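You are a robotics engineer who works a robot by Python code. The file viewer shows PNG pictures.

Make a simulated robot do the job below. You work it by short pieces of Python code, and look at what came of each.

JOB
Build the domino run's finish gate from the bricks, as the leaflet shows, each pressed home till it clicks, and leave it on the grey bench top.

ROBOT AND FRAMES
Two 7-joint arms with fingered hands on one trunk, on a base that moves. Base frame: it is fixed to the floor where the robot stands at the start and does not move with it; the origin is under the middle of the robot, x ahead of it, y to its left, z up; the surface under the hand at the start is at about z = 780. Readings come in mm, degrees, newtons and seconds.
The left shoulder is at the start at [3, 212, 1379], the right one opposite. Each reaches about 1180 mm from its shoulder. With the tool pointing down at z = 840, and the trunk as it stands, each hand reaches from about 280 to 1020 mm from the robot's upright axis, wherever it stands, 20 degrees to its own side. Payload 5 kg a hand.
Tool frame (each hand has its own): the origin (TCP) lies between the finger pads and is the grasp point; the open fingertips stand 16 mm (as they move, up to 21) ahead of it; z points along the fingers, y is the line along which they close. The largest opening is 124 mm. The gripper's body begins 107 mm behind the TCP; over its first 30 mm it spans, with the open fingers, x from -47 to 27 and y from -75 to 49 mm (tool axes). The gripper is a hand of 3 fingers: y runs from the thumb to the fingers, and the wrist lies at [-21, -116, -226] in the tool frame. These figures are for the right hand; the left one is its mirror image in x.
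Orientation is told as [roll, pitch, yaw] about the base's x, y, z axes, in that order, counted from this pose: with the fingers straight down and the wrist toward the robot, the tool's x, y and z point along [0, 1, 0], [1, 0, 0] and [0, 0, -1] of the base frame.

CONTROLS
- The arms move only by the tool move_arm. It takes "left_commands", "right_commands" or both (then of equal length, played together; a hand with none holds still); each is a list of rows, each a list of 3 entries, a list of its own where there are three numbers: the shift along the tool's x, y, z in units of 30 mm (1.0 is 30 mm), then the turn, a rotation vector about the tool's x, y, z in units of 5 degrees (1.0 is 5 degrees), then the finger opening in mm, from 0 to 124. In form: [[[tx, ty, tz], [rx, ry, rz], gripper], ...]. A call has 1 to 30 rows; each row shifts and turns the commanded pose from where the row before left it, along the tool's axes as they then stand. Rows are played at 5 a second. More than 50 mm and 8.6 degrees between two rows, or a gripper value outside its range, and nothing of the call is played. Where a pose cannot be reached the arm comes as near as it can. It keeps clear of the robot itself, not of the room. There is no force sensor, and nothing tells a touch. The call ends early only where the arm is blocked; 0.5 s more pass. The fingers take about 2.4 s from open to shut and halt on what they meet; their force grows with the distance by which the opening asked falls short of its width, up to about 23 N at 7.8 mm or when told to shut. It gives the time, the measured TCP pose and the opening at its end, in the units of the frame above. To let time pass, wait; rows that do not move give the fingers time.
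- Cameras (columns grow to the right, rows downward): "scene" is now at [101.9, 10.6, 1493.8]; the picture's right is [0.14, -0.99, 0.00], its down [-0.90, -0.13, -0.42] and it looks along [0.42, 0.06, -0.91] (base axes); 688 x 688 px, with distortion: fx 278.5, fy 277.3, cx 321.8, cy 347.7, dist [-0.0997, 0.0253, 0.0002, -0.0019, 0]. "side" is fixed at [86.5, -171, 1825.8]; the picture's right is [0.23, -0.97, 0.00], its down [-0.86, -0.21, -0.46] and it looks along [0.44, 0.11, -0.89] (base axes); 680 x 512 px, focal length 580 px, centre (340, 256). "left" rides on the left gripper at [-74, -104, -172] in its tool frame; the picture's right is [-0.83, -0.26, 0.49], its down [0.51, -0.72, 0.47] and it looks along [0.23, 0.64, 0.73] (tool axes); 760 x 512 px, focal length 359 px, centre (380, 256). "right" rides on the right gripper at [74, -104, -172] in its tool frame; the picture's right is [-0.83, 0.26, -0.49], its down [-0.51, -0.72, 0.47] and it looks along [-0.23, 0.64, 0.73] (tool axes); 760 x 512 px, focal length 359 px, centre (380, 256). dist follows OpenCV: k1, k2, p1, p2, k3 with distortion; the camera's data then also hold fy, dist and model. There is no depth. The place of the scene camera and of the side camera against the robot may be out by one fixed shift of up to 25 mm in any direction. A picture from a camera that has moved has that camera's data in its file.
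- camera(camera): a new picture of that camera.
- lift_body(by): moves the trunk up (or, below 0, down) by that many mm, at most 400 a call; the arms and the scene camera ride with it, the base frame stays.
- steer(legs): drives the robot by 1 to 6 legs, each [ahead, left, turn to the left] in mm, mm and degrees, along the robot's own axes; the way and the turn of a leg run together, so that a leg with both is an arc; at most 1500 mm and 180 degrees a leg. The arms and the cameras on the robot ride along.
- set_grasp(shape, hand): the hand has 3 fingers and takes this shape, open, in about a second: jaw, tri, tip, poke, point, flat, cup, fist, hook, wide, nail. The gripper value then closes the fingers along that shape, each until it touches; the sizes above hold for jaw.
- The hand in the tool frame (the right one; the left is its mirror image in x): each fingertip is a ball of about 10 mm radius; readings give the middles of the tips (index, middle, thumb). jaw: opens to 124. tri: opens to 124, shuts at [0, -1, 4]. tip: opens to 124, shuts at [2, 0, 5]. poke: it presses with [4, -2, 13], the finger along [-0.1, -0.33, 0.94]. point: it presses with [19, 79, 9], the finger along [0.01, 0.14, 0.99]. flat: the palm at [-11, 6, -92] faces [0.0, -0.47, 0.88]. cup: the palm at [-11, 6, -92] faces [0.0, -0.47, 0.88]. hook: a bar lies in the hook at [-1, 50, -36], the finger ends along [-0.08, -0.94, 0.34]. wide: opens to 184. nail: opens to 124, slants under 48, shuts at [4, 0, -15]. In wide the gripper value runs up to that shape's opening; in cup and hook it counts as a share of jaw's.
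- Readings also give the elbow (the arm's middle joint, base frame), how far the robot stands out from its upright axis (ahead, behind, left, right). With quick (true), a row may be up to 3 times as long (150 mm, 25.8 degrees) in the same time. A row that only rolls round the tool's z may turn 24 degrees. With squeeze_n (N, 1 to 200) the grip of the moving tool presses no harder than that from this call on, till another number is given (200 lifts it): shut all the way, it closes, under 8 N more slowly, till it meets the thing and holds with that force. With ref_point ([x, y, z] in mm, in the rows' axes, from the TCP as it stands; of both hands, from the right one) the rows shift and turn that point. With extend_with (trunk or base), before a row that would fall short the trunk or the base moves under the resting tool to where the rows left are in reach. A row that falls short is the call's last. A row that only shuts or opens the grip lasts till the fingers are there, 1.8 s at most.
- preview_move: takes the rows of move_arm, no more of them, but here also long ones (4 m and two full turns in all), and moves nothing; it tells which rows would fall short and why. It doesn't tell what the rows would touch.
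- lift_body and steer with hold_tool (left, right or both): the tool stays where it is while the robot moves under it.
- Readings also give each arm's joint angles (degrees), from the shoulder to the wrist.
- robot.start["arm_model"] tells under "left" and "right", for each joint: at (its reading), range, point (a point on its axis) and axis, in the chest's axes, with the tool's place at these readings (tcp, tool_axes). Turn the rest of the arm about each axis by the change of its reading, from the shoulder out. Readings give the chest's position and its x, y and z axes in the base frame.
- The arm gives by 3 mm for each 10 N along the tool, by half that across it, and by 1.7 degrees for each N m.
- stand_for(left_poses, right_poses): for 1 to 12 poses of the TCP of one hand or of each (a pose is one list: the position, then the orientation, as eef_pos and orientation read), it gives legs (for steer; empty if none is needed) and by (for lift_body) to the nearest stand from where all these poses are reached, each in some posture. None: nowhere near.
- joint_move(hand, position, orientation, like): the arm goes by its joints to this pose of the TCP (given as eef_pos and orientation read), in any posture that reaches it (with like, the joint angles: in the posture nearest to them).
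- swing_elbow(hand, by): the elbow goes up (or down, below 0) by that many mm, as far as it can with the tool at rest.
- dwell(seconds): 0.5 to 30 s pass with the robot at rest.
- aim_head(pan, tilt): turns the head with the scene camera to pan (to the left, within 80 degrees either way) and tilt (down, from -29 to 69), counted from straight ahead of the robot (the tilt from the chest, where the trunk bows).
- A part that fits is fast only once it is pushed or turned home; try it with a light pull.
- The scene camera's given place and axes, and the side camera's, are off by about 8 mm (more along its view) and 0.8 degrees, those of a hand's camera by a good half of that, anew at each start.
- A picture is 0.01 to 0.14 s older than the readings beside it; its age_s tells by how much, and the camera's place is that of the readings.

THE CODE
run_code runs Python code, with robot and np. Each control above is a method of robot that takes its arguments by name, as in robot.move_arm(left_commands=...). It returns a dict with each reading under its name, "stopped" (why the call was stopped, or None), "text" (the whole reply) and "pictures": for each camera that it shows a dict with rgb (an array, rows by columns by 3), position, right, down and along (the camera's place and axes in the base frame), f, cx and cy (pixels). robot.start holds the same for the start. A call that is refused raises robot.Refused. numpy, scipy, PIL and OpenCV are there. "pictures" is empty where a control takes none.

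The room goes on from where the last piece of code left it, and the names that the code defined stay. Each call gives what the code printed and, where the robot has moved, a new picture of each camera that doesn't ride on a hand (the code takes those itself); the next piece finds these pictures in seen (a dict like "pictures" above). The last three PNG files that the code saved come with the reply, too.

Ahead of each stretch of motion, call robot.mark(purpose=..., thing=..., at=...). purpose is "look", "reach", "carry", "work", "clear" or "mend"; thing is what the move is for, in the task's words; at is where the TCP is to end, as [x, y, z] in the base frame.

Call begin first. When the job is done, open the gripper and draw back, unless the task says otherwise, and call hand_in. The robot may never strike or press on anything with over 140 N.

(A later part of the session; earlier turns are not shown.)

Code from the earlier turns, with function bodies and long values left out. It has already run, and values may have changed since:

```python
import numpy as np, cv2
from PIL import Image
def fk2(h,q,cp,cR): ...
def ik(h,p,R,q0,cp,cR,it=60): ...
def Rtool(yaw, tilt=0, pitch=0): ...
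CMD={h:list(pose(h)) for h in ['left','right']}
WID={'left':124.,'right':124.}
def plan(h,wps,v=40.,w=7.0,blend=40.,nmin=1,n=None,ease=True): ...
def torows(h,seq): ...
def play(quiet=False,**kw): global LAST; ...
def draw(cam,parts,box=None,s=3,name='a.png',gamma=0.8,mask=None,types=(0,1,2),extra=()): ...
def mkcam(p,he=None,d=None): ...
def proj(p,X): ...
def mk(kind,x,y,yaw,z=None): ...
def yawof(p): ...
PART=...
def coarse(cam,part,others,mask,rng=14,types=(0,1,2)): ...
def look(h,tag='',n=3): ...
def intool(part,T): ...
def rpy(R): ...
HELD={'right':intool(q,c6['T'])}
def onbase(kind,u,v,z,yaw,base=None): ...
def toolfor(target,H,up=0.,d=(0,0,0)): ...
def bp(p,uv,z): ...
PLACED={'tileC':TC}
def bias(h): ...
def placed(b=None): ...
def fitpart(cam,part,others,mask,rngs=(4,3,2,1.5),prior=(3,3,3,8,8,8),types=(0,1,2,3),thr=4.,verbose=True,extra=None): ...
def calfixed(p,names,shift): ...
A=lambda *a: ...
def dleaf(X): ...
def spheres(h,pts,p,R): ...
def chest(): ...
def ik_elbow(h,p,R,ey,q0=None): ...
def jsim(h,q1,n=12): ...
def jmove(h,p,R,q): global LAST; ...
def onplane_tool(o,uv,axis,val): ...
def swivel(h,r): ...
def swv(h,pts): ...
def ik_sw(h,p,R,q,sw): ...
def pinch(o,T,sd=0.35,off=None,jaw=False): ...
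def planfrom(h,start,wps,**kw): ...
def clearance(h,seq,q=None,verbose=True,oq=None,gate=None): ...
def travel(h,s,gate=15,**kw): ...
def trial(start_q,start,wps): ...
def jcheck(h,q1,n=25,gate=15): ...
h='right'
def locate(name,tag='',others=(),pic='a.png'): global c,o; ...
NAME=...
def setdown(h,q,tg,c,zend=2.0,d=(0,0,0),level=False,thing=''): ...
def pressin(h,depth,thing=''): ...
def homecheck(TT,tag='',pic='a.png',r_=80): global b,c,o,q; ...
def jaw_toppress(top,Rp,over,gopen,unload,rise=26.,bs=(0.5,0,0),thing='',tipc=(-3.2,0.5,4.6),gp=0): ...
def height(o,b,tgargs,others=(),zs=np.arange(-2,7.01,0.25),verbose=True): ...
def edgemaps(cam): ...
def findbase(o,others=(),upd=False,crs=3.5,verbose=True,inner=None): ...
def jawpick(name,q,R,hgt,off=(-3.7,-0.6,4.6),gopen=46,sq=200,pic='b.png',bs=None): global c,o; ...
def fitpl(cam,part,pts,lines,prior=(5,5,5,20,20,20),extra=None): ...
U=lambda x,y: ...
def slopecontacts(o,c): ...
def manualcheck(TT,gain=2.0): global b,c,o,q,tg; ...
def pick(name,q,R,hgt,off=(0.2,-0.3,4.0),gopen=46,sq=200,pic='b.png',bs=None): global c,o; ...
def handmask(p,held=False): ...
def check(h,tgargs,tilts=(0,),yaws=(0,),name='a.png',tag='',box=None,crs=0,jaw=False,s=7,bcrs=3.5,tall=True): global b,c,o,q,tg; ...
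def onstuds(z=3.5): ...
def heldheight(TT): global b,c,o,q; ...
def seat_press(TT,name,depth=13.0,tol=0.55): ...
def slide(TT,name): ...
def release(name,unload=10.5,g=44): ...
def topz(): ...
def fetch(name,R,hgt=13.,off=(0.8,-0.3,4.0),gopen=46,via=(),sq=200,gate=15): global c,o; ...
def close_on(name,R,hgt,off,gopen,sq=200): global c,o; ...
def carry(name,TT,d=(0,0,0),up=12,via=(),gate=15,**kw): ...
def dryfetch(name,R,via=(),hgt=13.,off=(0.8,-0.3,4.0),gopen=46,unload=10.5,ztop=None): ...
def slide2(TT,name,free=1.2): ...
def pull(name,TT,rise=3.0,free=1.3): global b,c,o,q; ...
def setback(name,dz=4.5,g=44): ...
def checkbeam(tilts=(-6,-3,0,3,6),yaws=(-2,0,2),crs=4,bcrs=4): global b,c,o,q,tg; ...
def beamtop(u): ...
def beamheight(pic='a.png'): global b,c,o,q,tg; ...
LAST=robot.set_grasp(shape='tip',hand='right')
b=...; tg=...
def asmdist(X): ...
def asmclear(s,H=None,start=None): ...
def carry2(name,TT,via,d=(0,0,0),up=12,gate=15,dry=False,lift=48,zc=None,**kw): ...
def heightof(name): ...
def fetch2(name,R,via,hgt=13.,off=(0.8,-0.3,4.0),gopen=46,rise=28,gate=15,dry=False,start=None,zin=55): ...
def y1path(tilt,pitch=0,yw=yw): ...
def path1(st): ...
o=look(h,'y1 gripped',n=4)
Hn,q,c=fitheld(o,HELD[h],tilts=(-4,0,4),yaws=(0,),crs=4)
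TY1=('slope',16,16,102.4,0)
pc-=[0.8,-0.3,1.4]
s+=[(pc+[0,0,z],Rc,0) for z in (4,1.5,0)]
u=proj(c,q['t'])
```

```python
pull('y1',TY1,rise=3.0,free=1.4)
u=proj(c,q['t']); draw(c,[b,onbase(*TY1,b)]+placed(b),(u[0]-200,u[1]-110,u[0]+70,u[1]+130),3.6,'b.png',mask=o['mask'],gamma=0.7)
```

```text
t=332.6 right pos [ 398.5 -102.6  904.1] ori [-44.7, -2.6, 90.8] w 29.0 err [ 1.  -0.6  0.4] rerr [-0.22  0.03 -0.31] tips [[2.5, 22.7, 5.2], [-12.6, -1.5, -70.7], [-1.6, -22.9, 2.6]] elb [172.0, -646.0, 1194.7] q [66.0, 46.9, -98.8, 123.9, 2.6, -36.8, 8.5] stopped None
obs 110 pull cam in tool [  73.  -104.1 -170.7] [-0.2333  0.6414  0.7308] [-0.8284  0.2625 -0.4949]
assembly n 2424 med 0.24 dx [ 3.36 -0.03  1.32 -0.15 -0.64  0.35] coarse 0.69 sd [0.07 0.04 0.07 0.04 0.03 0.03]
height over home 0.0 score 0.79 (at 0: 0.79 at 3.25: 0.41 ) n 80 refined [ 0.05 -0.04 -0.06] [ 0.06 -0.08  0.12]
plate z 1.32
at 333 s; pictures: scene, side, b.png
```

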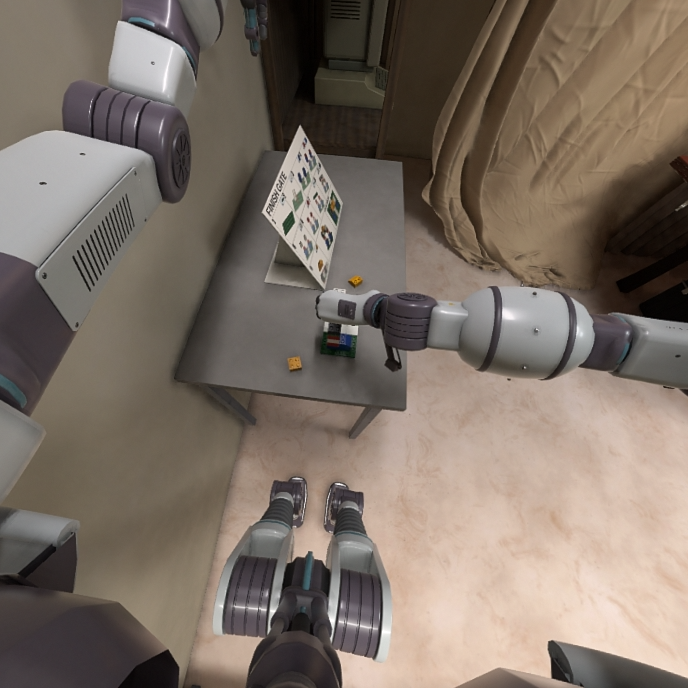

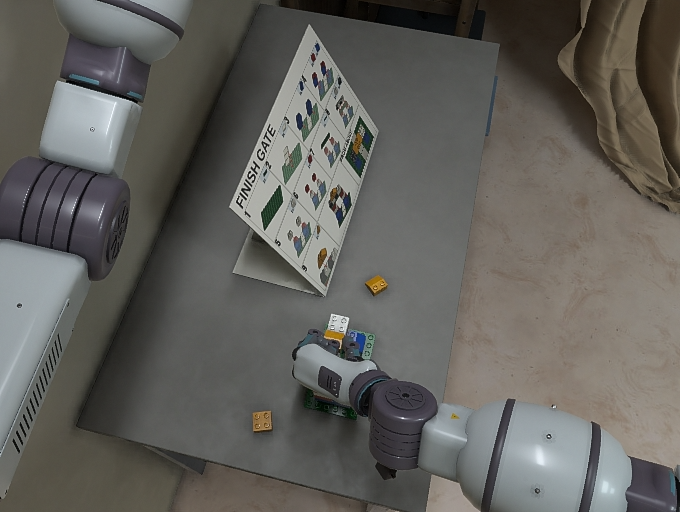

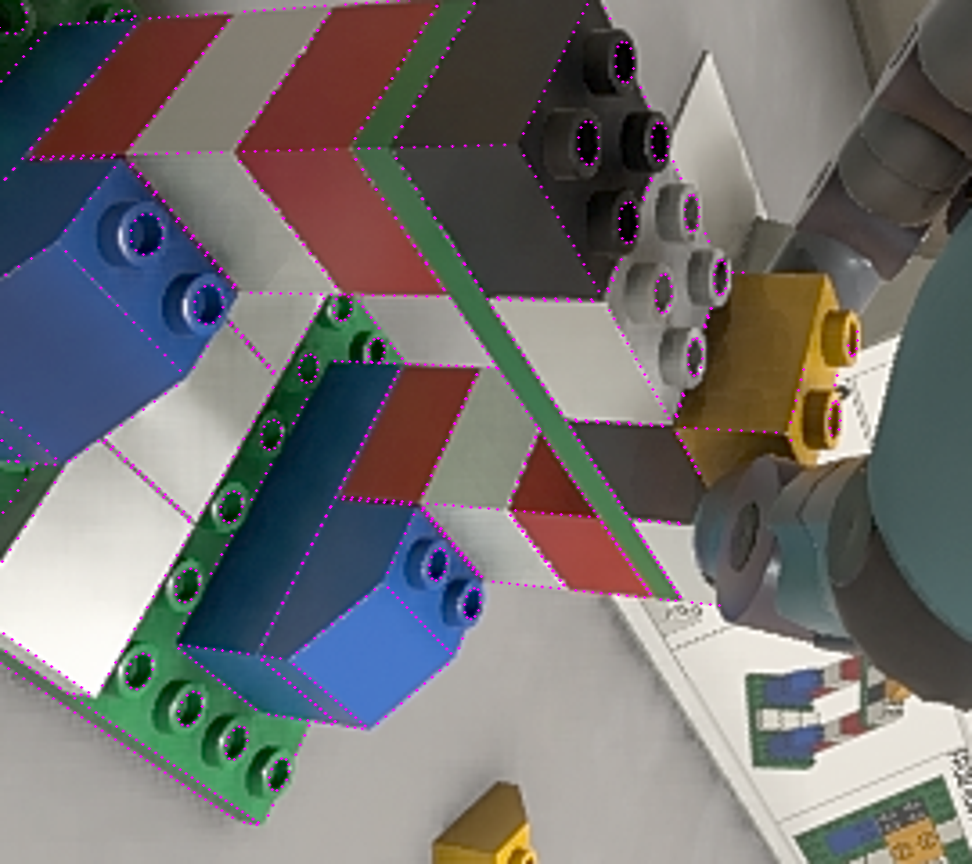

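```python
PLACED['y1']=TY1; PART['base']=mk('base',b['t'][0]-1,b['t'][1],yawof(b))
def bigclear(s):
    cp,cR_=chest(); q_=np.array(LAST[h+'_joint angles'],float); out=[]
    for p,R,g in s:
        q_,_=ik(h,p,R,q_,cp,cR_); pts=fk2(h,q_,cp,cR_)[0]; N,X,r_=spheres(h,pts,p,R); k=[i for i,n in enumerate(N) if n not in('tip',)]
        out.append(round(float((asmdist(X[k])-r_[k]).min())))
    return out
P=PART['y2']; Ry2=Rtool(yawof(P)-90); off=np.array((0.8,-0.3,4.0)); ctr=P['t']+P['R']@[-2.5,0,13]; pg=ctr-Ry2@off-np.array([0.8,-0.8,1.5])
def path2(st):
    wps=[(st[0]+[0,0,42],None,46),(np.array([455,-150,938.]),Rtool(45,-22),46),(np.array([530,-165,895.]),Rtool(-10,-5),46),(np.r_[pg[:2]+[-3,-4],pg[2]+52],Ry2,46),(pg+[0,0,30],Ry2,46)]
    s=planfrom(h,st,wps,v=40,w=8.2,blend=24); return s[:-1]+planfrom(h,s[-2],[(pg+[0,0,25],Ry2,46),(pg,Ry2,46)],v=12,blend=4)
st=(CMD[h][0]-[0,0,3],CMD[h][1],44); s=path2(st); clearance(h,s); print(asmclear(s,None,st)); print(bigclear(s))
print(robot.preview_move(right_commands=torows(h,s[:30]))['text'])
```

```text
right 26 rows, ik True {'wall': (306, 'cam', 22), 'leaf': (41, 'cam', 25), 'other': (230, 'cam', 13)} end q [ 52.  19. -69.  84.  11. -96. 101.] elbow [ 210. -442. 1059.] swivel 58
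[6, 11, 19, 19, 22, 29, 35, 37, 43, 48, 47, 43, 41, 41, 41, 41, 41, 43, 48, 54, 58, 58, 59, 59, 59, 59]
[39, 55, 54, 54, 53, 55, 61, 70, 65, 58, 52, 47, 44, 45, 43, 36, 33, 36, 46, 53, 54, 55, 55, 55, 52, 51]
every row is in reach
right fingertips at the last pose, as now bent (base frame): [[583.0, -164.0, 791.0], [555.0, -156.0, 867.0], [547.0, -135.0, 793.0]]
at 333 s; pictures: scene, side
```

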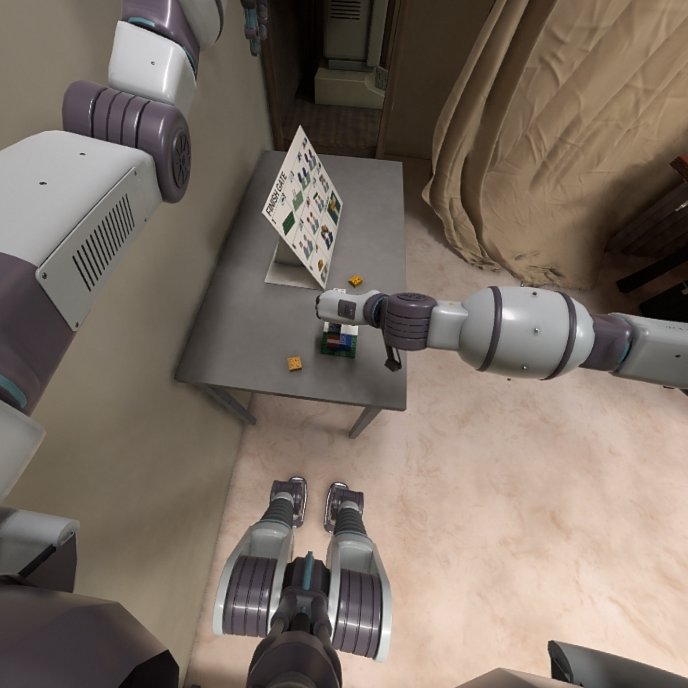

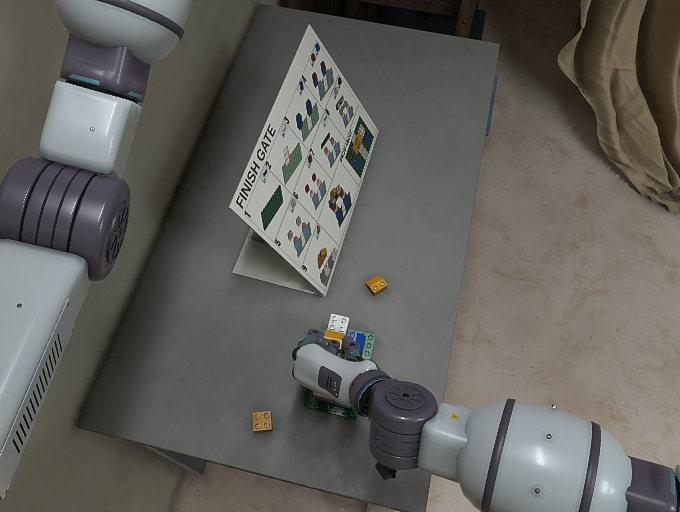

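```python
setback('y1',3.2)
robot.mark(purpose='reach',thing=NAME['y2'],at=pg.tolist())
s=path2((CMD[h][0],CMD[h][1],WID[h])); travel(h,s,gate=15)
o=look(h,'at y2'); c=mkcam(o); T=c['T']; q=dict(PART['y2']); s_=coarse(c,q,[],o['mask'],5)
if s_ is not None: q['t']=bp(c,proj(c,q['t'])+s_,q['t'][2])
q=fitpart(c,q,[],o['mask'],prior=(3,3,0.6,.15,.15,2),rngs=(2.5,2,1.5))
e=q['t']+q['R']@[-2.5,0,13]-(T[0]+T[1]@off); print('y2',q['t'].round(1),yawof(q),'grasp error',e.round(1))
u=proj(c,q['t']); draw(c,[q],(u[0]-80,u[1]-90,u[0]+100,u[1]+80),5,'a.png',mask=o['mask'],gamma=0.7)
```

```text
right 26 rows, ik True {'wall': (306, 'cam', 22), 'leaf': (41, 'cam', 25), 'other': (230, 'cam', 13)} end q [ 52.  19. -69.  84.  11. -96. 101.] elbow [ 210. -442. 1059.] swivel 58
t=339.9 right pos [ 564.6 -149.1  796.8] ori [0.0, -0.3, -44.2] w 44.2 err [ 0.2 -1.6  2.3] rerr [-0.21 -0.22 -0.27] tips [[1.4, 32.9, 5.2], [-12.3, -5.1, -57.0], [-0.1, -33.4, 3.9]] elb [213.1, -442.2, 1060.5] q [52.0, 18.7, -69.5, 84.2, 11.4, -96.0, 101.0] stopped None
obs 111 at y2 cam in tool [  74.2 -103.4 -170.9] [-0.2309  0.6419  0.7311] [-0.8293  0.2633 -0.493 ]
fit slope n 145 med 0.12 dx [-0.26  0.65  0.38 -0.01 -0.02 -0.07] sd [0.08 0.24 0.33 0.14 0.14 0.22]
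y2 [ 566.8 -145.8  779.4] 46.007244323326844 grasp error [-0.2  0.9  0.1]
at 340 s; pictures: scene, side, a.png
```

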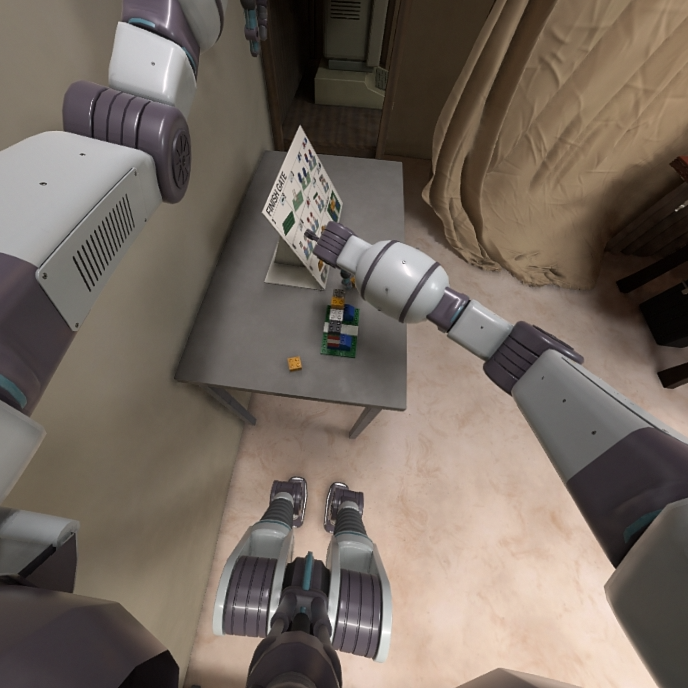

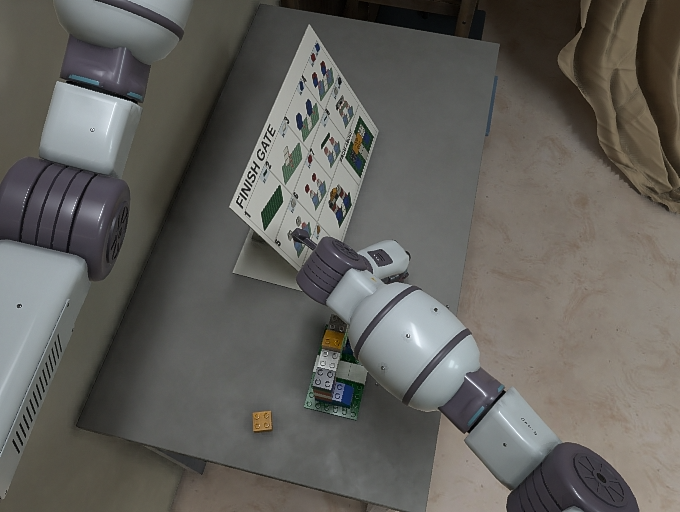

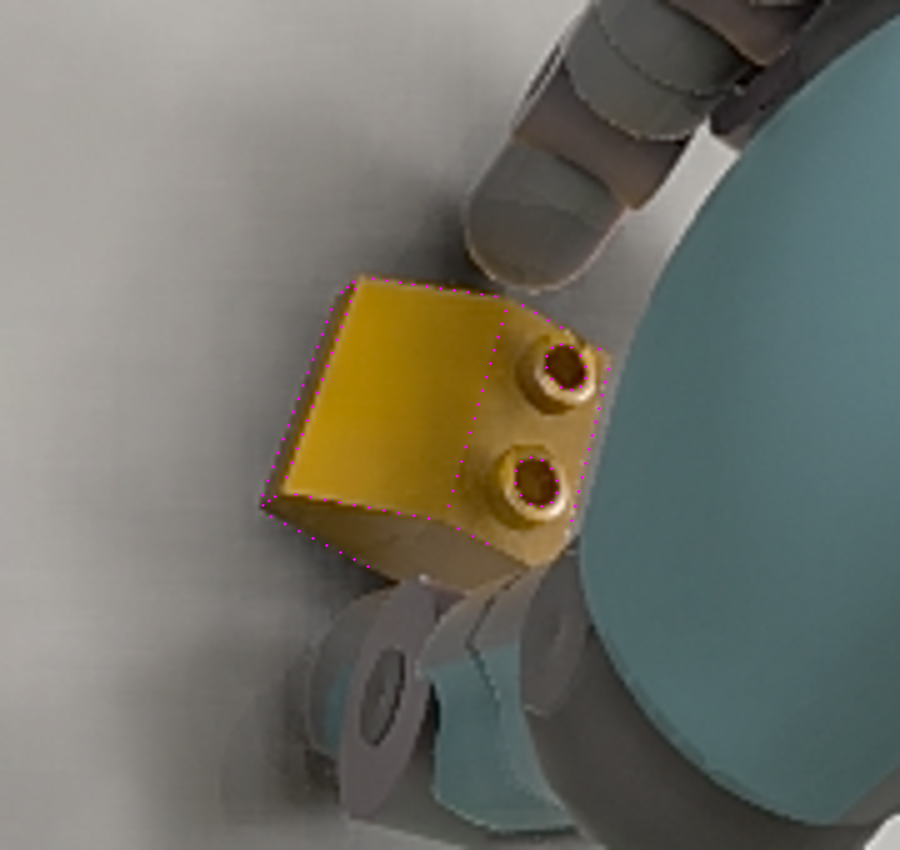

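```python
pg=CMD[h][0].copy(); play(right=[(pg,Ry2,38),(pg,Ry2,0)],squeeze_n=200)
Hn=intool(q,T); tp=np.array(LAST['right_fingertips']); Hn['t'][1]=0.5*(tp[0][1]+tp[2][1]); HELD[h]=Hn; print(Hn['t'].round(1))
TY2=('slope',-16,16,102.4,180)
pc,Rc=toolfor(onbase(*TY2),HELD[h],up=12,d=(-4,0,0)); pc-=[0.5,-0.5,1.4]; print(pc.round(1),rpy(Rc@Rtool(0).T))
wps=[(pg+[0,-3,50],None,0),(np.array([520,-175,900.]),Rtool(-5),0),(np.array([430,-170,935.]),Rtool(48),0),(np.r_[pc[:2]+[0,-16],941],Rc,0),(np.r_[pc[:2],934],Rc,0),(pc+[0,0,9],Rc,0)]
s=plan(h,wps,v=38,w=8.2,blend=18); s+=[(pc+[0,0,z],Rc,0) for z in (4.5,1.5,0)]
clearance(h,s); print(asmclear(s,HELD[h])); print(bigclear(s)); print(robot.preview_move(right_commands=torows(h,s[:30]))['text'])
```

```text
t=341.1 right pos [ 564.7 -149.   796.7] ori [0.0, -0.3, -44.2] w 32.3 err [ 0.3 -1.5  2.2] rerr [-0.21 -0.22 -0.27] tips [[2.8, 22.7, 3.5], [-13.2, -5.2, -66.5], [0.5, -24.2, 2.9]] elb [209.7, -442.1, 1060.3] q [52.0, 18.7, -69.5, 84.2, 11.5, -96.0, 101.0] stopped None
[ 3.8 -0.8 16.9]
[ 370.3 -100.6  915.3] [-7.000e-02 -2.600e-01  8.959e+01]
right 23 rows, ik True {'wall': (307, 'cam', 0), 'leaf': (52, 'cam', 0), 'other': (242, 'wrist', 1)} end q [ 70.  42. -87. 112.  81. -48. -26.] elbow [ 212. -617. 1209.] swivel 83
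[67, 65, 55, 50, 50, 53, 56, 50, 43, 40, 35, 33, 30, 22, 14, 11, 11, 12, 8, 4, 5, 5, 5]
[55, 53, 40, 33, 35, 45, 56, 58, 64, 72, 79, 74, 67, 59, 55, 54, 55, 58, 58, 50, 46, 43, 42]
every row is in reach
right fingertips at the last pose, as now bent (base frame): [[369.0, -79.0, 913.0], [384.0, -106.0, 983.0], [371.0, -125.0, 914.0]]
at 341 s; pictures: scene, side
```

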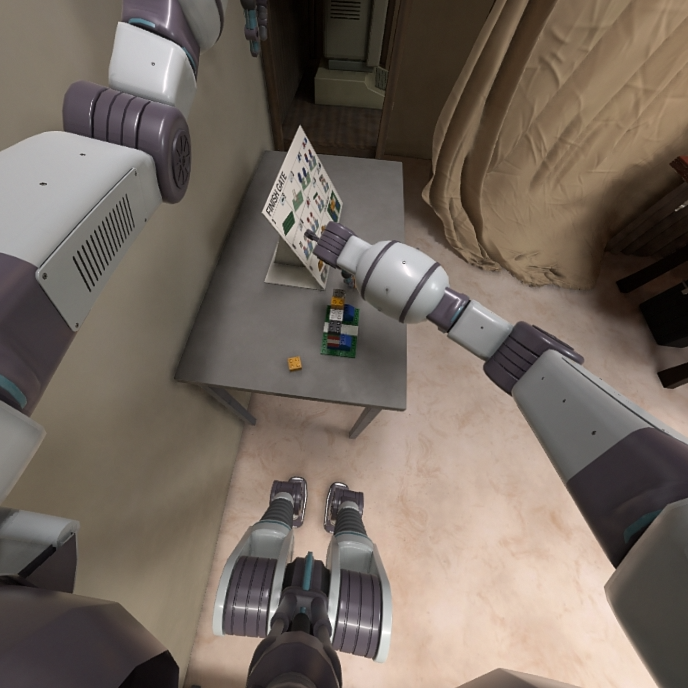

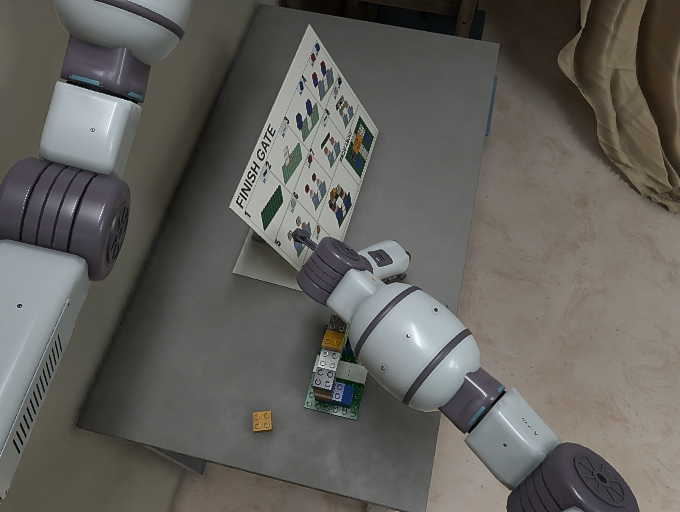

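```python
robot.mark(purpose='carry',thing=NAME['y2'],at=pc.tolist())
travel(h,s,gate=15)
check(h,TY2,tilts=(-5,0,5),yaws=(-2,2),crs=4,bcrs=4.5)
```

```text
right 23 rows, ik True {'wall': (307, 'cam', 0), 'leaf': (52, 'cam', 0), 'other': (242, 'wrist', 1)} end q [ 70.  42. -87. 112.  81. -48. -26.] elbow [ 212. -617. 1209.] swivel 83
t=346.0 right pos [ 370.4 -102.7  916.5] ori [0.0, 0.0, 89.4] w 31.4 err [ 0.1 -2.1  1.2] rerr [-0.26  0.07 -0.19] tips [[2.8, 22.7, 3.5], [-13.2, -2.4, -70.8], [1.5, -24.2, 2.9]] elb [211.2, -617.0, 1207.7] q [69.1, 42.2, -86.2, 111.5, 80.8, -49.4, -25.9] stopped None
obs 112  cam in tool [  73.1 -102.9 -172.6] [-0.2308  0.6404  0.7326] [-0.831   0.262  -0.4908]
held [ 5.  -0.6 16. ] score 1.01
assembly n 2077 med 0.21 dx [-0.51 -0.82  0.25 -0.24  0.04  0.05] coarse 0.72 sd [0.06 0.05 0.18 0.06 0.04 0.04]
OFFSET (base axes) [-4.65 -0.67 12.7 ] turn [-1.2   0.04  0.09]
at 346 s; pictures: scene, side, a.png
```

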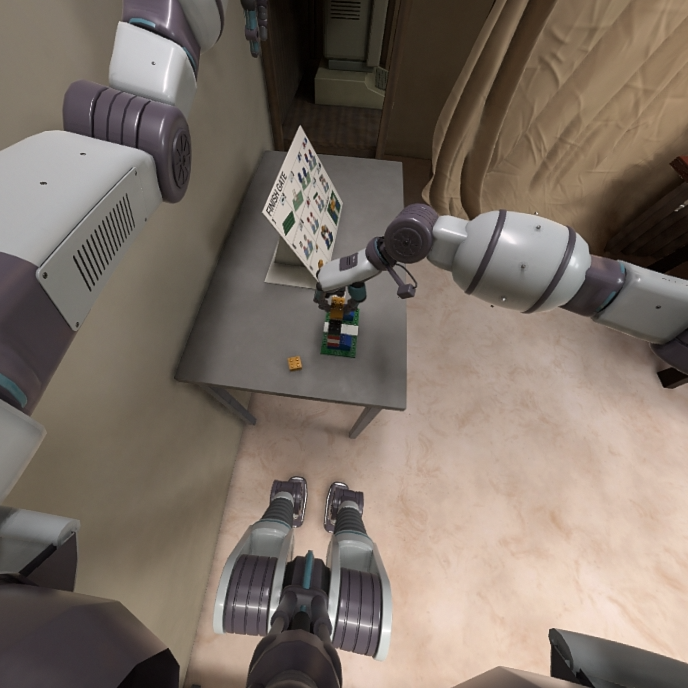

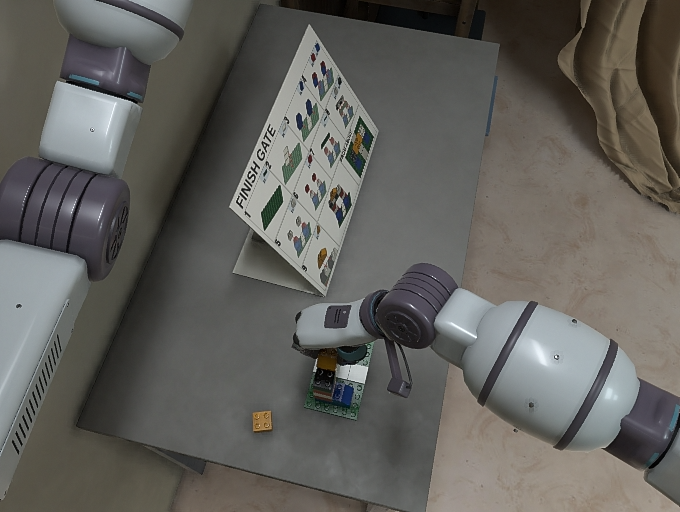

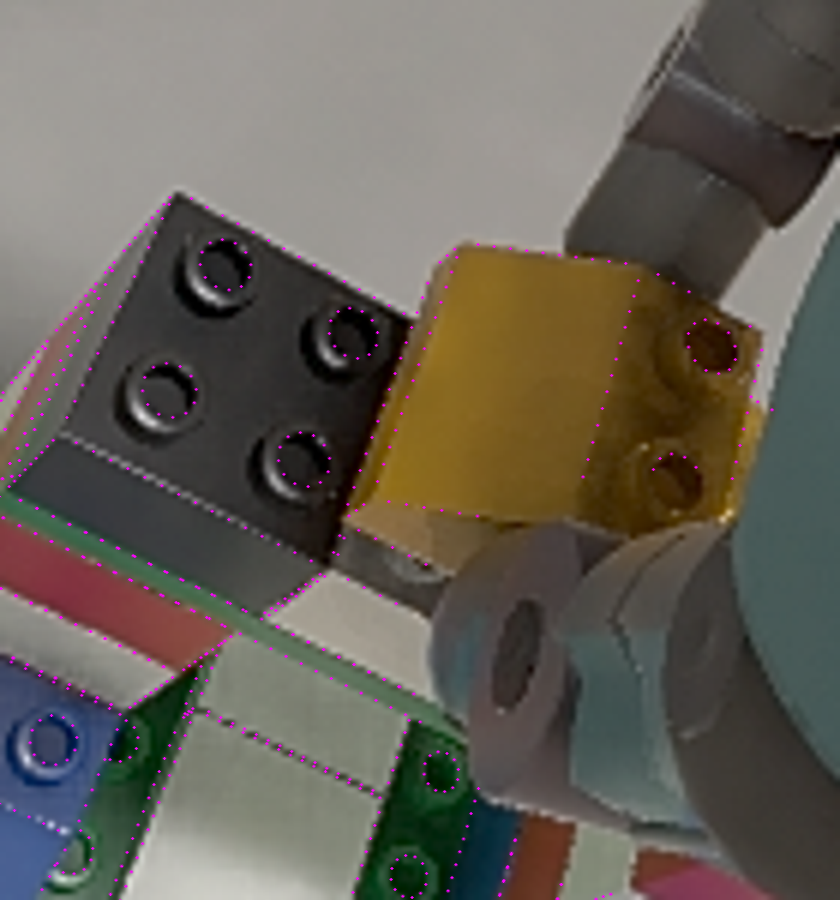

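```python
setdown(h,q,tg,c,2.0,d=(-0.2,0.1,0),level=True,thing=NAME['y2']); seat_press(TY2,'y2',tol=0.9)
```

```text
t=347.7 right pos [ 375.  -101.   908.9] ori [-0.4, -1.3, 89.5] w 31.5 err [ 0.3 -0.8  4.3] rerr [-0.16 -0.3  -0.01] tips [[2.8, 22.7, 3.5], [-13.2, -2.4, -70.8], [1.5, -24.3, 2.2]] elb [206.0, -616.9, 1199.8] q [68.0, 42.2, -85.9, 110.3, 81.5, -48.0, -28.0] stopped None
obs 113  cam in tool [  73.  -103.7 -171.3] [-0.2307  0.639   0.7338] [-0.8312  0.2628 -0.4901]
held [ 5.2 -0.8 15.2] score 0.98
assembly n 2062 med 0.2 dx [-0.06  0.49  0.56 -0.17 -0.06  0.09] coarse 0.74 sd [0.06 0.05 0.17 0.05 0.04 0.04]
OFFSET (base axes) [0.19 0.29 4.88] turn [-0.71 -0.09 -0.12]
along the ray at 3.5 : [0.72 1.1  3.5 ]
NOT SEATED
at 348 s; pictures: scene, side, a.png
```

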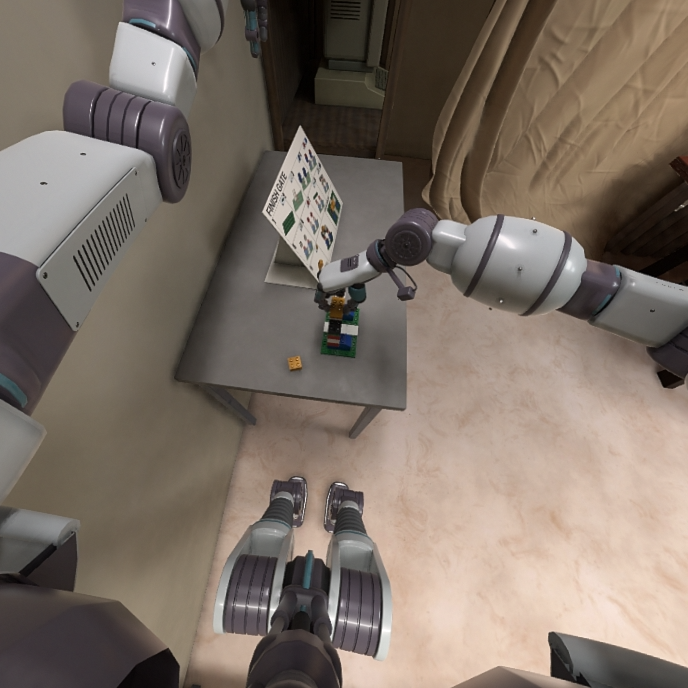

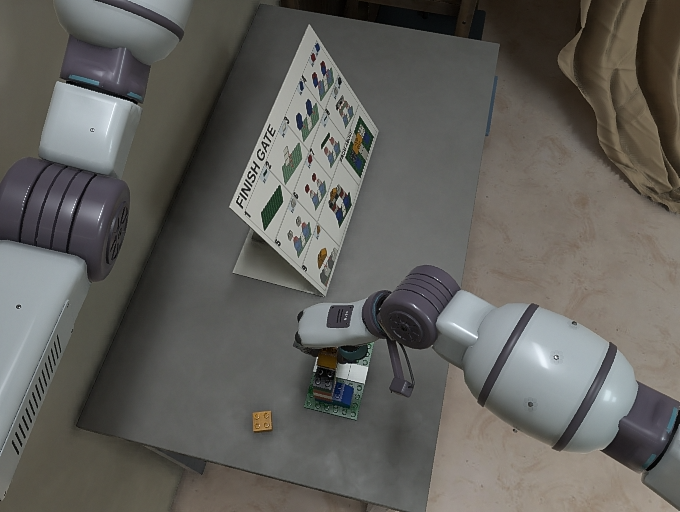

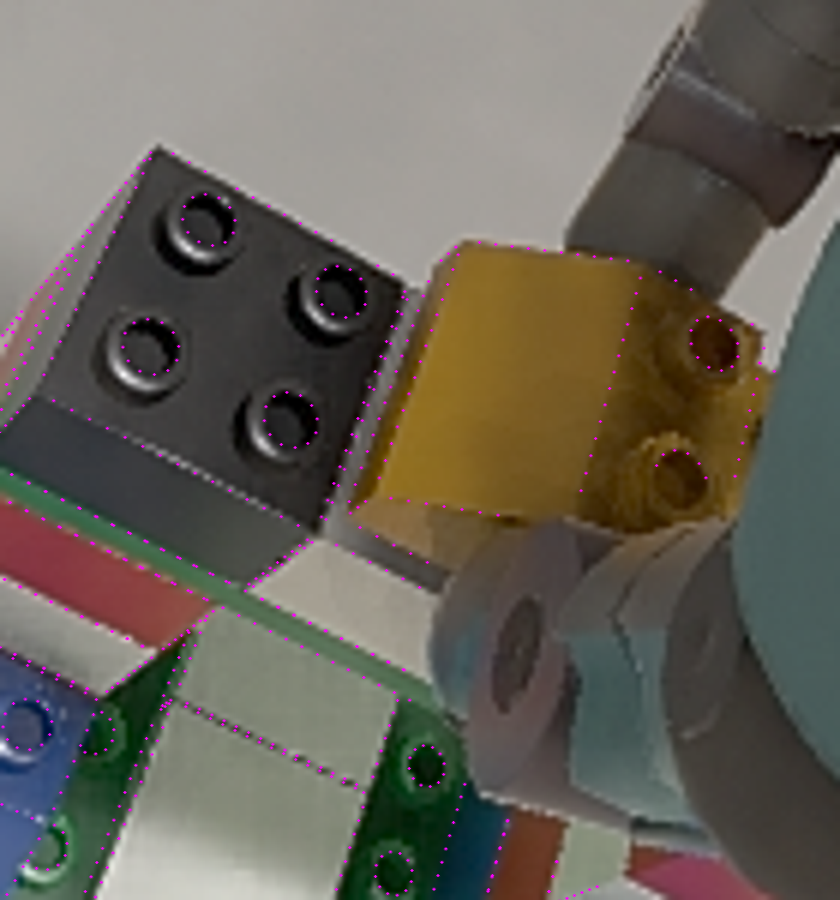

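```python
slide2(TY2,'y2'); seat_press(TY2,'y2',tol=0.9)
```

```text
along the ray at 4.3 : [0.41 0.63 4.3 ]
t=348.7 right pos [ 374.7 -101.5  907.3] ori [-0.4, -1.3, 89.5] w 31.3 err [ 0.4 -0.7  2. ] rerr [-0.16 -0.3  -0.13] tips [[2.8, 22.7, 3.5], [-13.2, -2.4, -70.8], [0.5, -22.8, 3.2]] elb [205.9, -618.2, 1203.9] q [68.7, 42.3, -86.7, 110.3, 81.7, -47.4, -27.9] stopped None
obs 114  cam in tool [  71.9 -104.7 -173.1] [-0.232   0.6377  0.7345] [-0.8314  0.262  -0.4901]
held [ 5.1 -0.2 16.1] score 0.99
assembly n 2074 med 0.19 dx [ 0.36 -0.27  0.66 -0.27 -0.02 -0.18] coarse 0.73 sd [0.06 0.05 0.16 0.05 0.04 0.04]
OFFSET (base axes) [ 0.08 -0.06  3.2 ] turn [ 0.05  0.25 -0.15]
along the ray at 3.5 : [-0.03 -0.24  3.5 ]
t=350.2 right pos [ 375.  -101.7  903.3] ori [-0.4, -1.2, 89.3] w 32.1 err [ 0.7 -0.9 11. ] rerr [-0.26 -0.3  -0.33] tips [[2.8, 22.7, 3.5], [-13.2, -2.4, -70.8], [1.1, -22.6, 1.9]] elb [207.0, -615.7, 1201.9] q [68.2, 42.2, -86.7, 110.0, 81.5, -47.1, -28.2] stopped None
obs 115 pressed cam in tool [  72.3 -104.6 -171.4] [-0.2299  0.6439  0.7298] [-0.8306  0.2611 -0.4921]
assembly n 2068 med 0.2 dx [-0.02  0.08  0.59 -0.24  0.05 -0.09] coarse 0.72 sd [0.06 0.05 0.16 0.06 0.04 0.04]
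height over home -0.25 score 0.69 (at 0: 0.69 at 3.25: 0.33 ) n 97 refined [-0.02 -0.06 -0.19] [-0.42  0.28 -0.05]
at 350 s; pictures: scene, side, a.png, b.png
```

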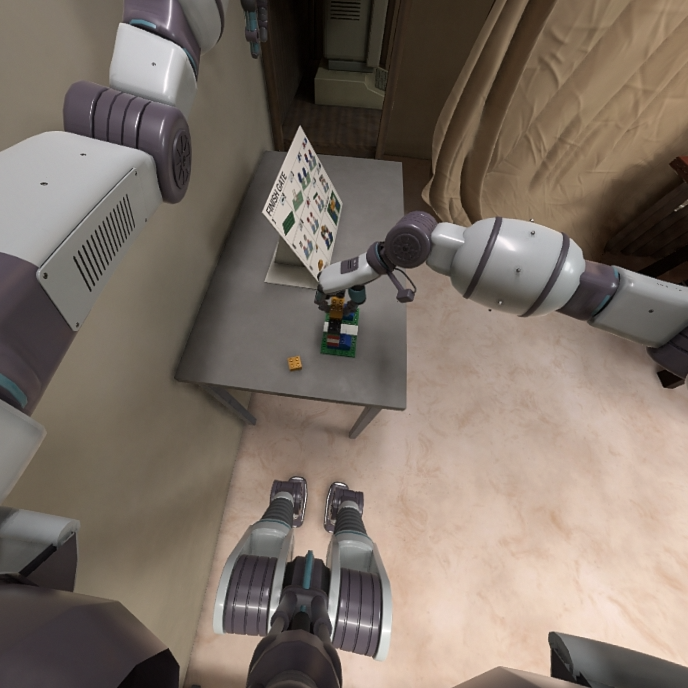

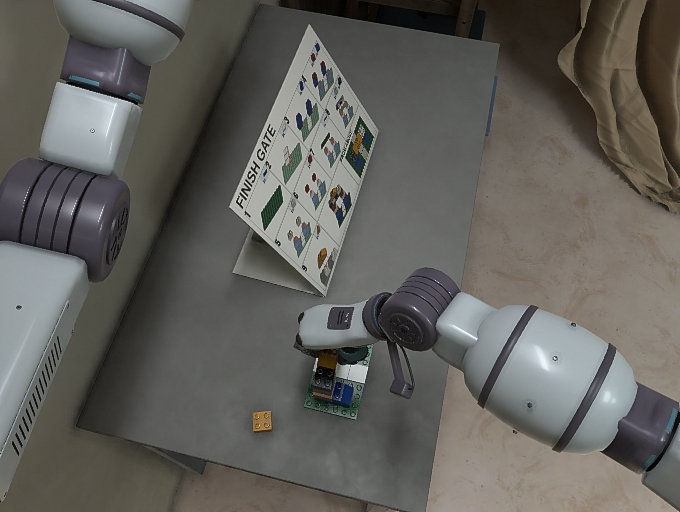

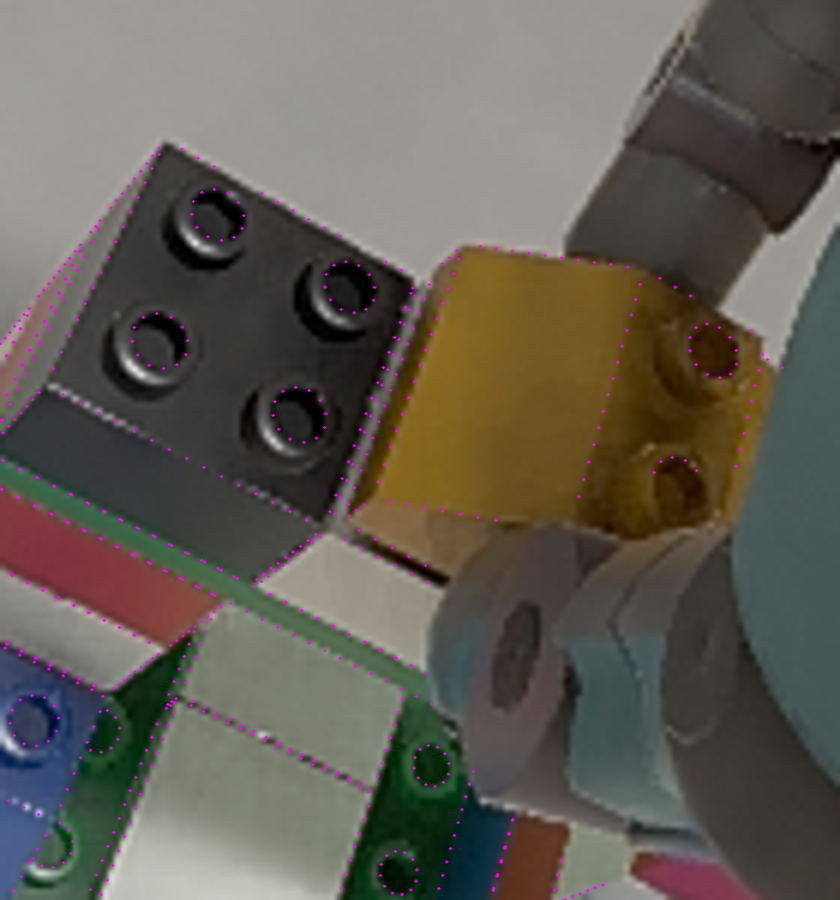

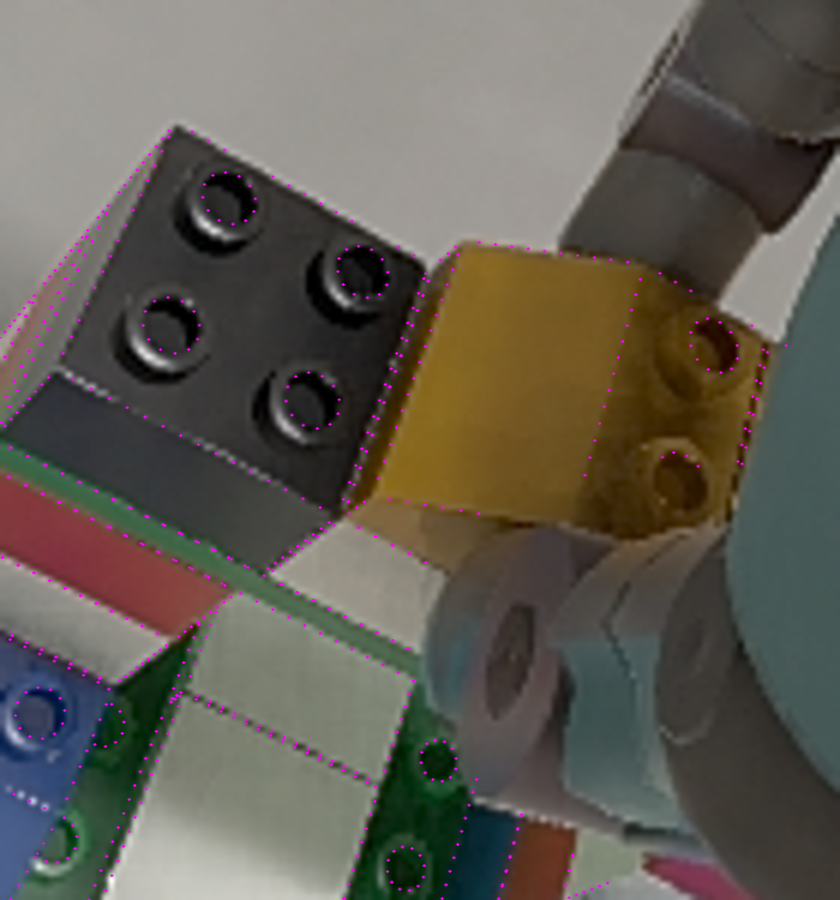

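```python
pull('y2',TY2,rise=3.5,free=1.5)
u=proj(c,q['t']); draw(c,[],(u[0]-130,u[1]-80,u[0]+120,u[1]+170),3.8,'b.png',mask=o['mask'],gamma=0.7)
```

```text
t=351.1 right pos [ 376.5 -102.6  907. ] ori [-0.3, -1.2, 89.5] w 30.9 err [ 2.2 -1.8  1.7] rerr [-0.26 -0.2  -0.12] tips [[2.8, 22.7, 3.5], [-13.2, -2.4, -70.8], [1.1, -23.2, 2.9]] elb [207.0, -615.9, 1203.0] q [68.5, 42.3, -86.4, 110.4, 81.6, -47.6, -28.0] stopped None
obs 116 pull cam in tool [  74.2 -103.7 -172.1] [-0.2321  0.6418  0.731 ] [-0.8306  0.2603 -0.4922]
assembly n 2046 med 0.26 dx [-0.91 -0.06  2.42 -0.29  0.89  0.5 ] coarse 0.66 sd [0.07 0.05 0.18 0.06 0.05 0.04]
height over home 0.25 score 0.61 (at 0: 0.6 at 3.25: 0.31 ) n 100 refined [ 0.13 -0.11  0.12] [-0.05  0.35  0.02]
plate z 2.42
at 351 s; pictures: scene, side, b.png
```

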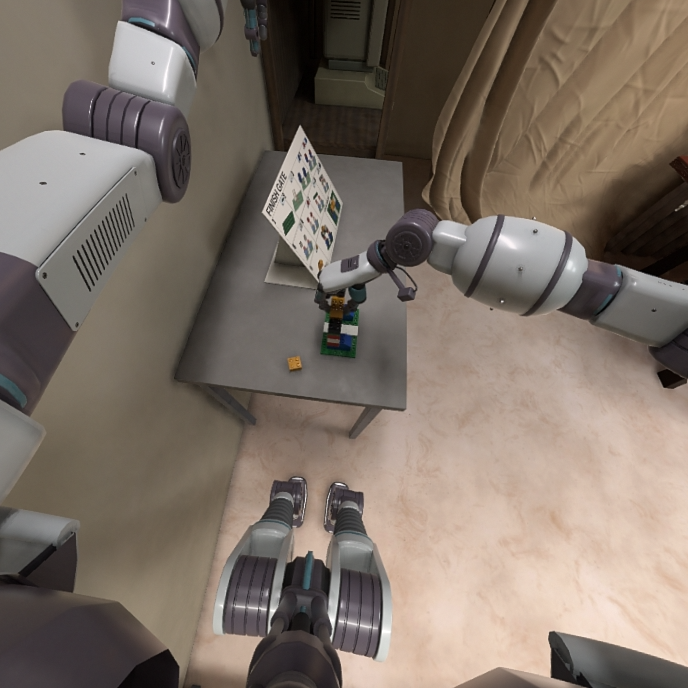

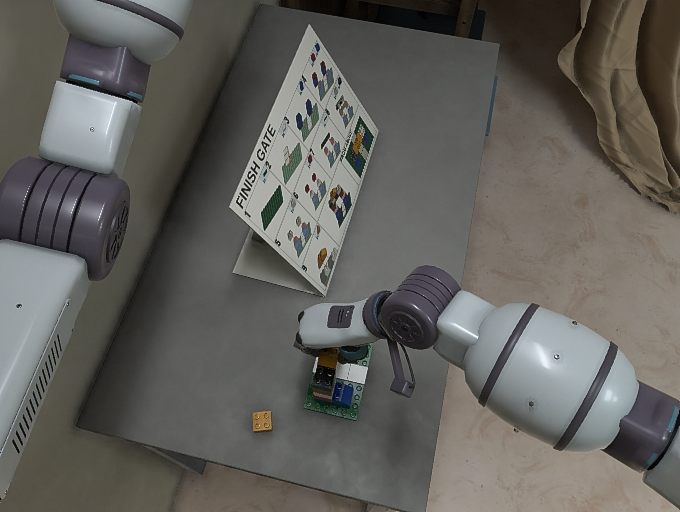

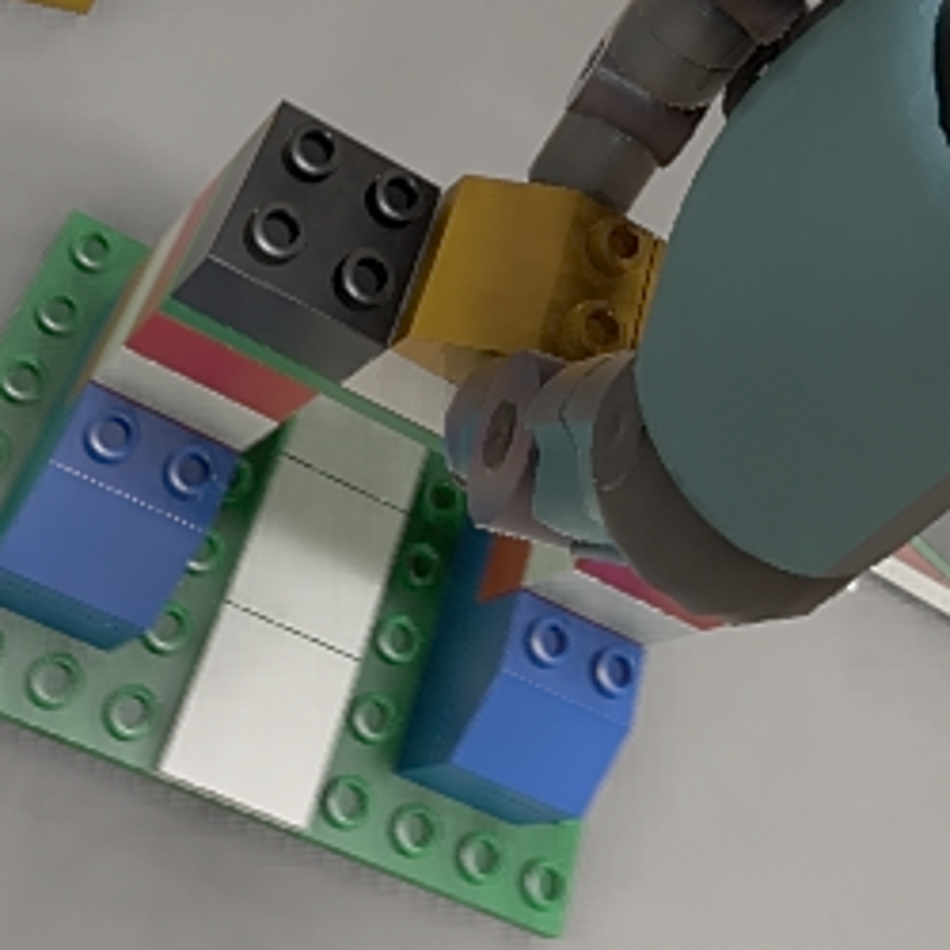

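```python
PLACED['y2']=TY2
T=c['T']; cor=np.array([PART['base']['t']+PART['base']['R']@[a,b_,z] for a,b_,z in [(-80,-48,0),(80,-48,0),(-80,48,0),(80,48,0),(-64,0,110),(64,0,110),(64,32,110),(0,32,132),(0,0,132)]])
for p in [(430,-260,990),(470,-260,990),(500,-240,1000),(470,-200,1020),(500,-300,960),(470,-320,1000),(440,-340,980)]:
    cc=dict(c); cc['position']=c['position']+np.array(p)-T[0]; w=proj(cc,cor).round().astype(int)
    print(p,[int(o['mask'][min(max(v,0),511),min(max(u_,0),759)]) for u_,v in w],w.min(0),w.max(0))
```

```text
(430, -260, 990) [0, 0, 0, 0, 0, 0, 0, 0, 0] [217 193] [390 336]
(470, -260, 990) [0, 0, 0, 0, 0, 0, 0, 0, 0] [183 171] [361 321]
(500, -240, 1000) [0, 0, 0, 0, 0, 0, 0, 0, 0] [143 172] [328 327]
(470, -200, 1020) [0, 0, 0, 0, 0, 0, 0, 0, 0] [145 229] [332 374]
(500, -300, 960) [0, 0, 0, 0, 0, 0, 0, 0, 0] [181 110] [360 272]
(470, -320, 1000) [0, 0, 0, 0, 0, 0, 0, 0, 0] [211 146] [370 286]
(440, -340, 980) [0, 0, 0, 0, 0, 0, 0, 0, 0] [246 140] [402 279]
at 351 s; pictures: none, as the robot has not moved
```

```python
setback('y2',3.8)
p0=CMD[h][0]; pe=np.array([440,-290,990.])
robot.mark(purpose='clear',thing='finish gate',at=pe.tolist())
s=plan(h,[(p0+[0,0,55],None,60),(pe,None,124)],v=36,blend=24); ac=asmclear(s); print(ac); assert min(ac[2:])>=9
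travel(h,s)
o=look(h,'final',n=6); c=mkcam(o); b=findbase(o,[],True,crs=4)
print('plate',b['t'].round(1),round(yawof(b),1))
for k_ in list(PLACED):
    keep=PLACED.pop(k_)
    try:
        print(k_,end=': '); height(o,b,keep,placed(b))
    except Exception as ex: print('not measurable here',type(ex).__name__)
    PLACED[k_]=keep
u=proj(c,b['t']+[0,0,60]); draw(c,[],(u[0]-115,u[1]-105,u[0]+115,u[1]+105),4.5,'a.png',mask=o['mask'],gamma=0.8)
Image.fromarray(c['rgb']).save('b.png')
```

```text
[7, 16, 32, 38, 44, 54, 72, 93, 110]
right 9 rows, ik True {'wall': (339, 'fing', 0), 'leaf': (148, 'fing', 0), 'other': (253, 'hand', 1)} end q [ 72.  58. -79. 105. 105. -58. -53.] elbow [ 136. -708. 1267.] swivel 86
t=355.6 right pos [ 440.9 -288.6  993.7] ori [-0.2, -1.3, 89.4] w 94.7 err [0.9 1.4 3.7] rerr [-0.16 -0.1  -0.22] tips [[-0.1, 55.6, 4.5], [-12.7, -3.9, -57.4], [0.3, -57.8, 3.3]] elb [135.6, -708.9, 1265.7] q [72.2, 57.7, -77.9, 105.8, 104.1, -58.0, -51.9] stopped None
obs 117 final cam in tool [  73.  -102.8 -171.5] [-0.2324  0.6395  0.7328] [-0.8297  0.2628 -0.4924]
assembly n 2767 med 0.22 dx [ 0.76 -0.34  1.03 -0.16  0.01  0.54] coarse 0.76 sd [0.05 0.16 0.2  0.07 0.04 0.07]
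plate [ 387.4 -118.7  780. ] 0.1
tileC: height over home -1.25 score 0.98 (at 0: 0.85 at 3.25: 0.67 ) n 66 refined [ 0.05 -0.08 -0.97] [-0.97 -0.15 -0.02]
tileA: height over home 1.25 score 0.86 (at 0: 0.75 at 3.25: 0.62 ) n 64 refined [-0.07  0.04  1.15] [ 0.94 -0.29  0.02]
tileB: height over home 1.0 score 0.89 (at 0: 0.86 at 3.25: 0.62 ) n 64 refined [-0.01 -0.05  0.42] [-0.77 -0.11 -0.12]
B1: height over home 7.0 score 0.77 (at 0: 0.6 at 3.25: 0.65 ) n 73 refined [ 0.01 -0.13  5.98] [-0.98 -0.39  0.17]
B2: height over home 6.0 score 0.92 (at 0: 0.73 at 3.25: 0.75 ) n 64 refined [-0.11 -0.02  7.06] [-0.18  0.54  0.02]
s1: height over home 0.0 score 0.84 (at 0: 0.84 at 3.25: 0.62 ) n 127 refined [0.04 0.07 0.45] [0.49 0.26 0.1 ]
s2: height over home 0.75 score 0.78 (at 0: 0.75 at 3.25: 0.62 ) n 136 refined [0.09 0.12 0.46] [ 0.86 -0.44 -0.07]
r1: height over home 0.0 score 0.83 (at 0: 0.83 at 3.25: 0.66 ) n 49 refined [0.01 0.03 0.14] [ 0.17 -0.1   0.08]
r2: height over home 0.0 score 0.95 (at 0: 0.95 at 3.25: 0.73 ) n 40 refined [0.13 0.01 0.05] [ 0.07 -0.51  0.29]
w3: height over home 0.0 score 0.99 (at 0: 0.99 at 3.25: 0.84 ) n 41 refined [ 0.05 -0.01  0.75] [-0.04 -0.4   0.03]
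w4: height over home -0.5 score 0.9 (at 0: 0.89 at 3.25: 0.71 ) n 42 refined [-0.01 -0.02  0.5 ] [-0.1   0.08  0.05]
r3: height over home 5.25 score 0.94 (at 0: 0.93 at 3.25: 0.66 ) n 33 refined [-0.08  0.03  6.22] [-0.06  0.17 -0.05]
r4: height over home 1.0 score 0.97 (at 0: 0.96 at 3.25: 0.78 ) n 33 refined [0.05 0.01 1.27] [-0.    0.01  0.07]
beam: height over home 0.75 score 0.97 (at 0: 0.9 at 3.25: 0.29 ) n 69 refined [-0.03  0.02  0.41] [ 0.03  0.53 -0.01]
w2: height over home -0.25 score 0.75 (at 0: 0.75 at 3.25: 0.61 ) n 152 refined [-0.04  0.09 -0.08] [ 0.56  0.05 -0.13]
k1: height over home -0.75 score 0.95 (at 0: 0.94 at 3.25: 0.69 ) n 37 refined [-0.04 -0.02 -0.16] [-0.06  0.1  -0.1 ]
w1: height over home 0.75 score 1.0 (at 0: 1.0 at 3.25: 0.82 ) n 48 refined [0.02 0.01 0.73] [ 0.19 -0.85  0.02]
k2: height over home -0.25 score 0.77 (at 0: 0.76 at 3.25: 0.54 ) n 165 refined [ 0.1   0.14 -0.21] [0.82 0.03 0.13]
y1: height over home 0.0 score 0.72 (at 0: 0.72 at 3.25: 0.58 ) n 138 refined [-0.06  0.12 -0.07] [0.73 0.81 0.28]
y2: height over home -0.25 score 0.76 (at 0: 0.76 at 3.25: 0.55 ) n 134 refined [-0.19  0.07 -0.11] [ 0.34  0.04 -0.11]
at 356 s; pictures: scene, side, a.png, b.png
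```

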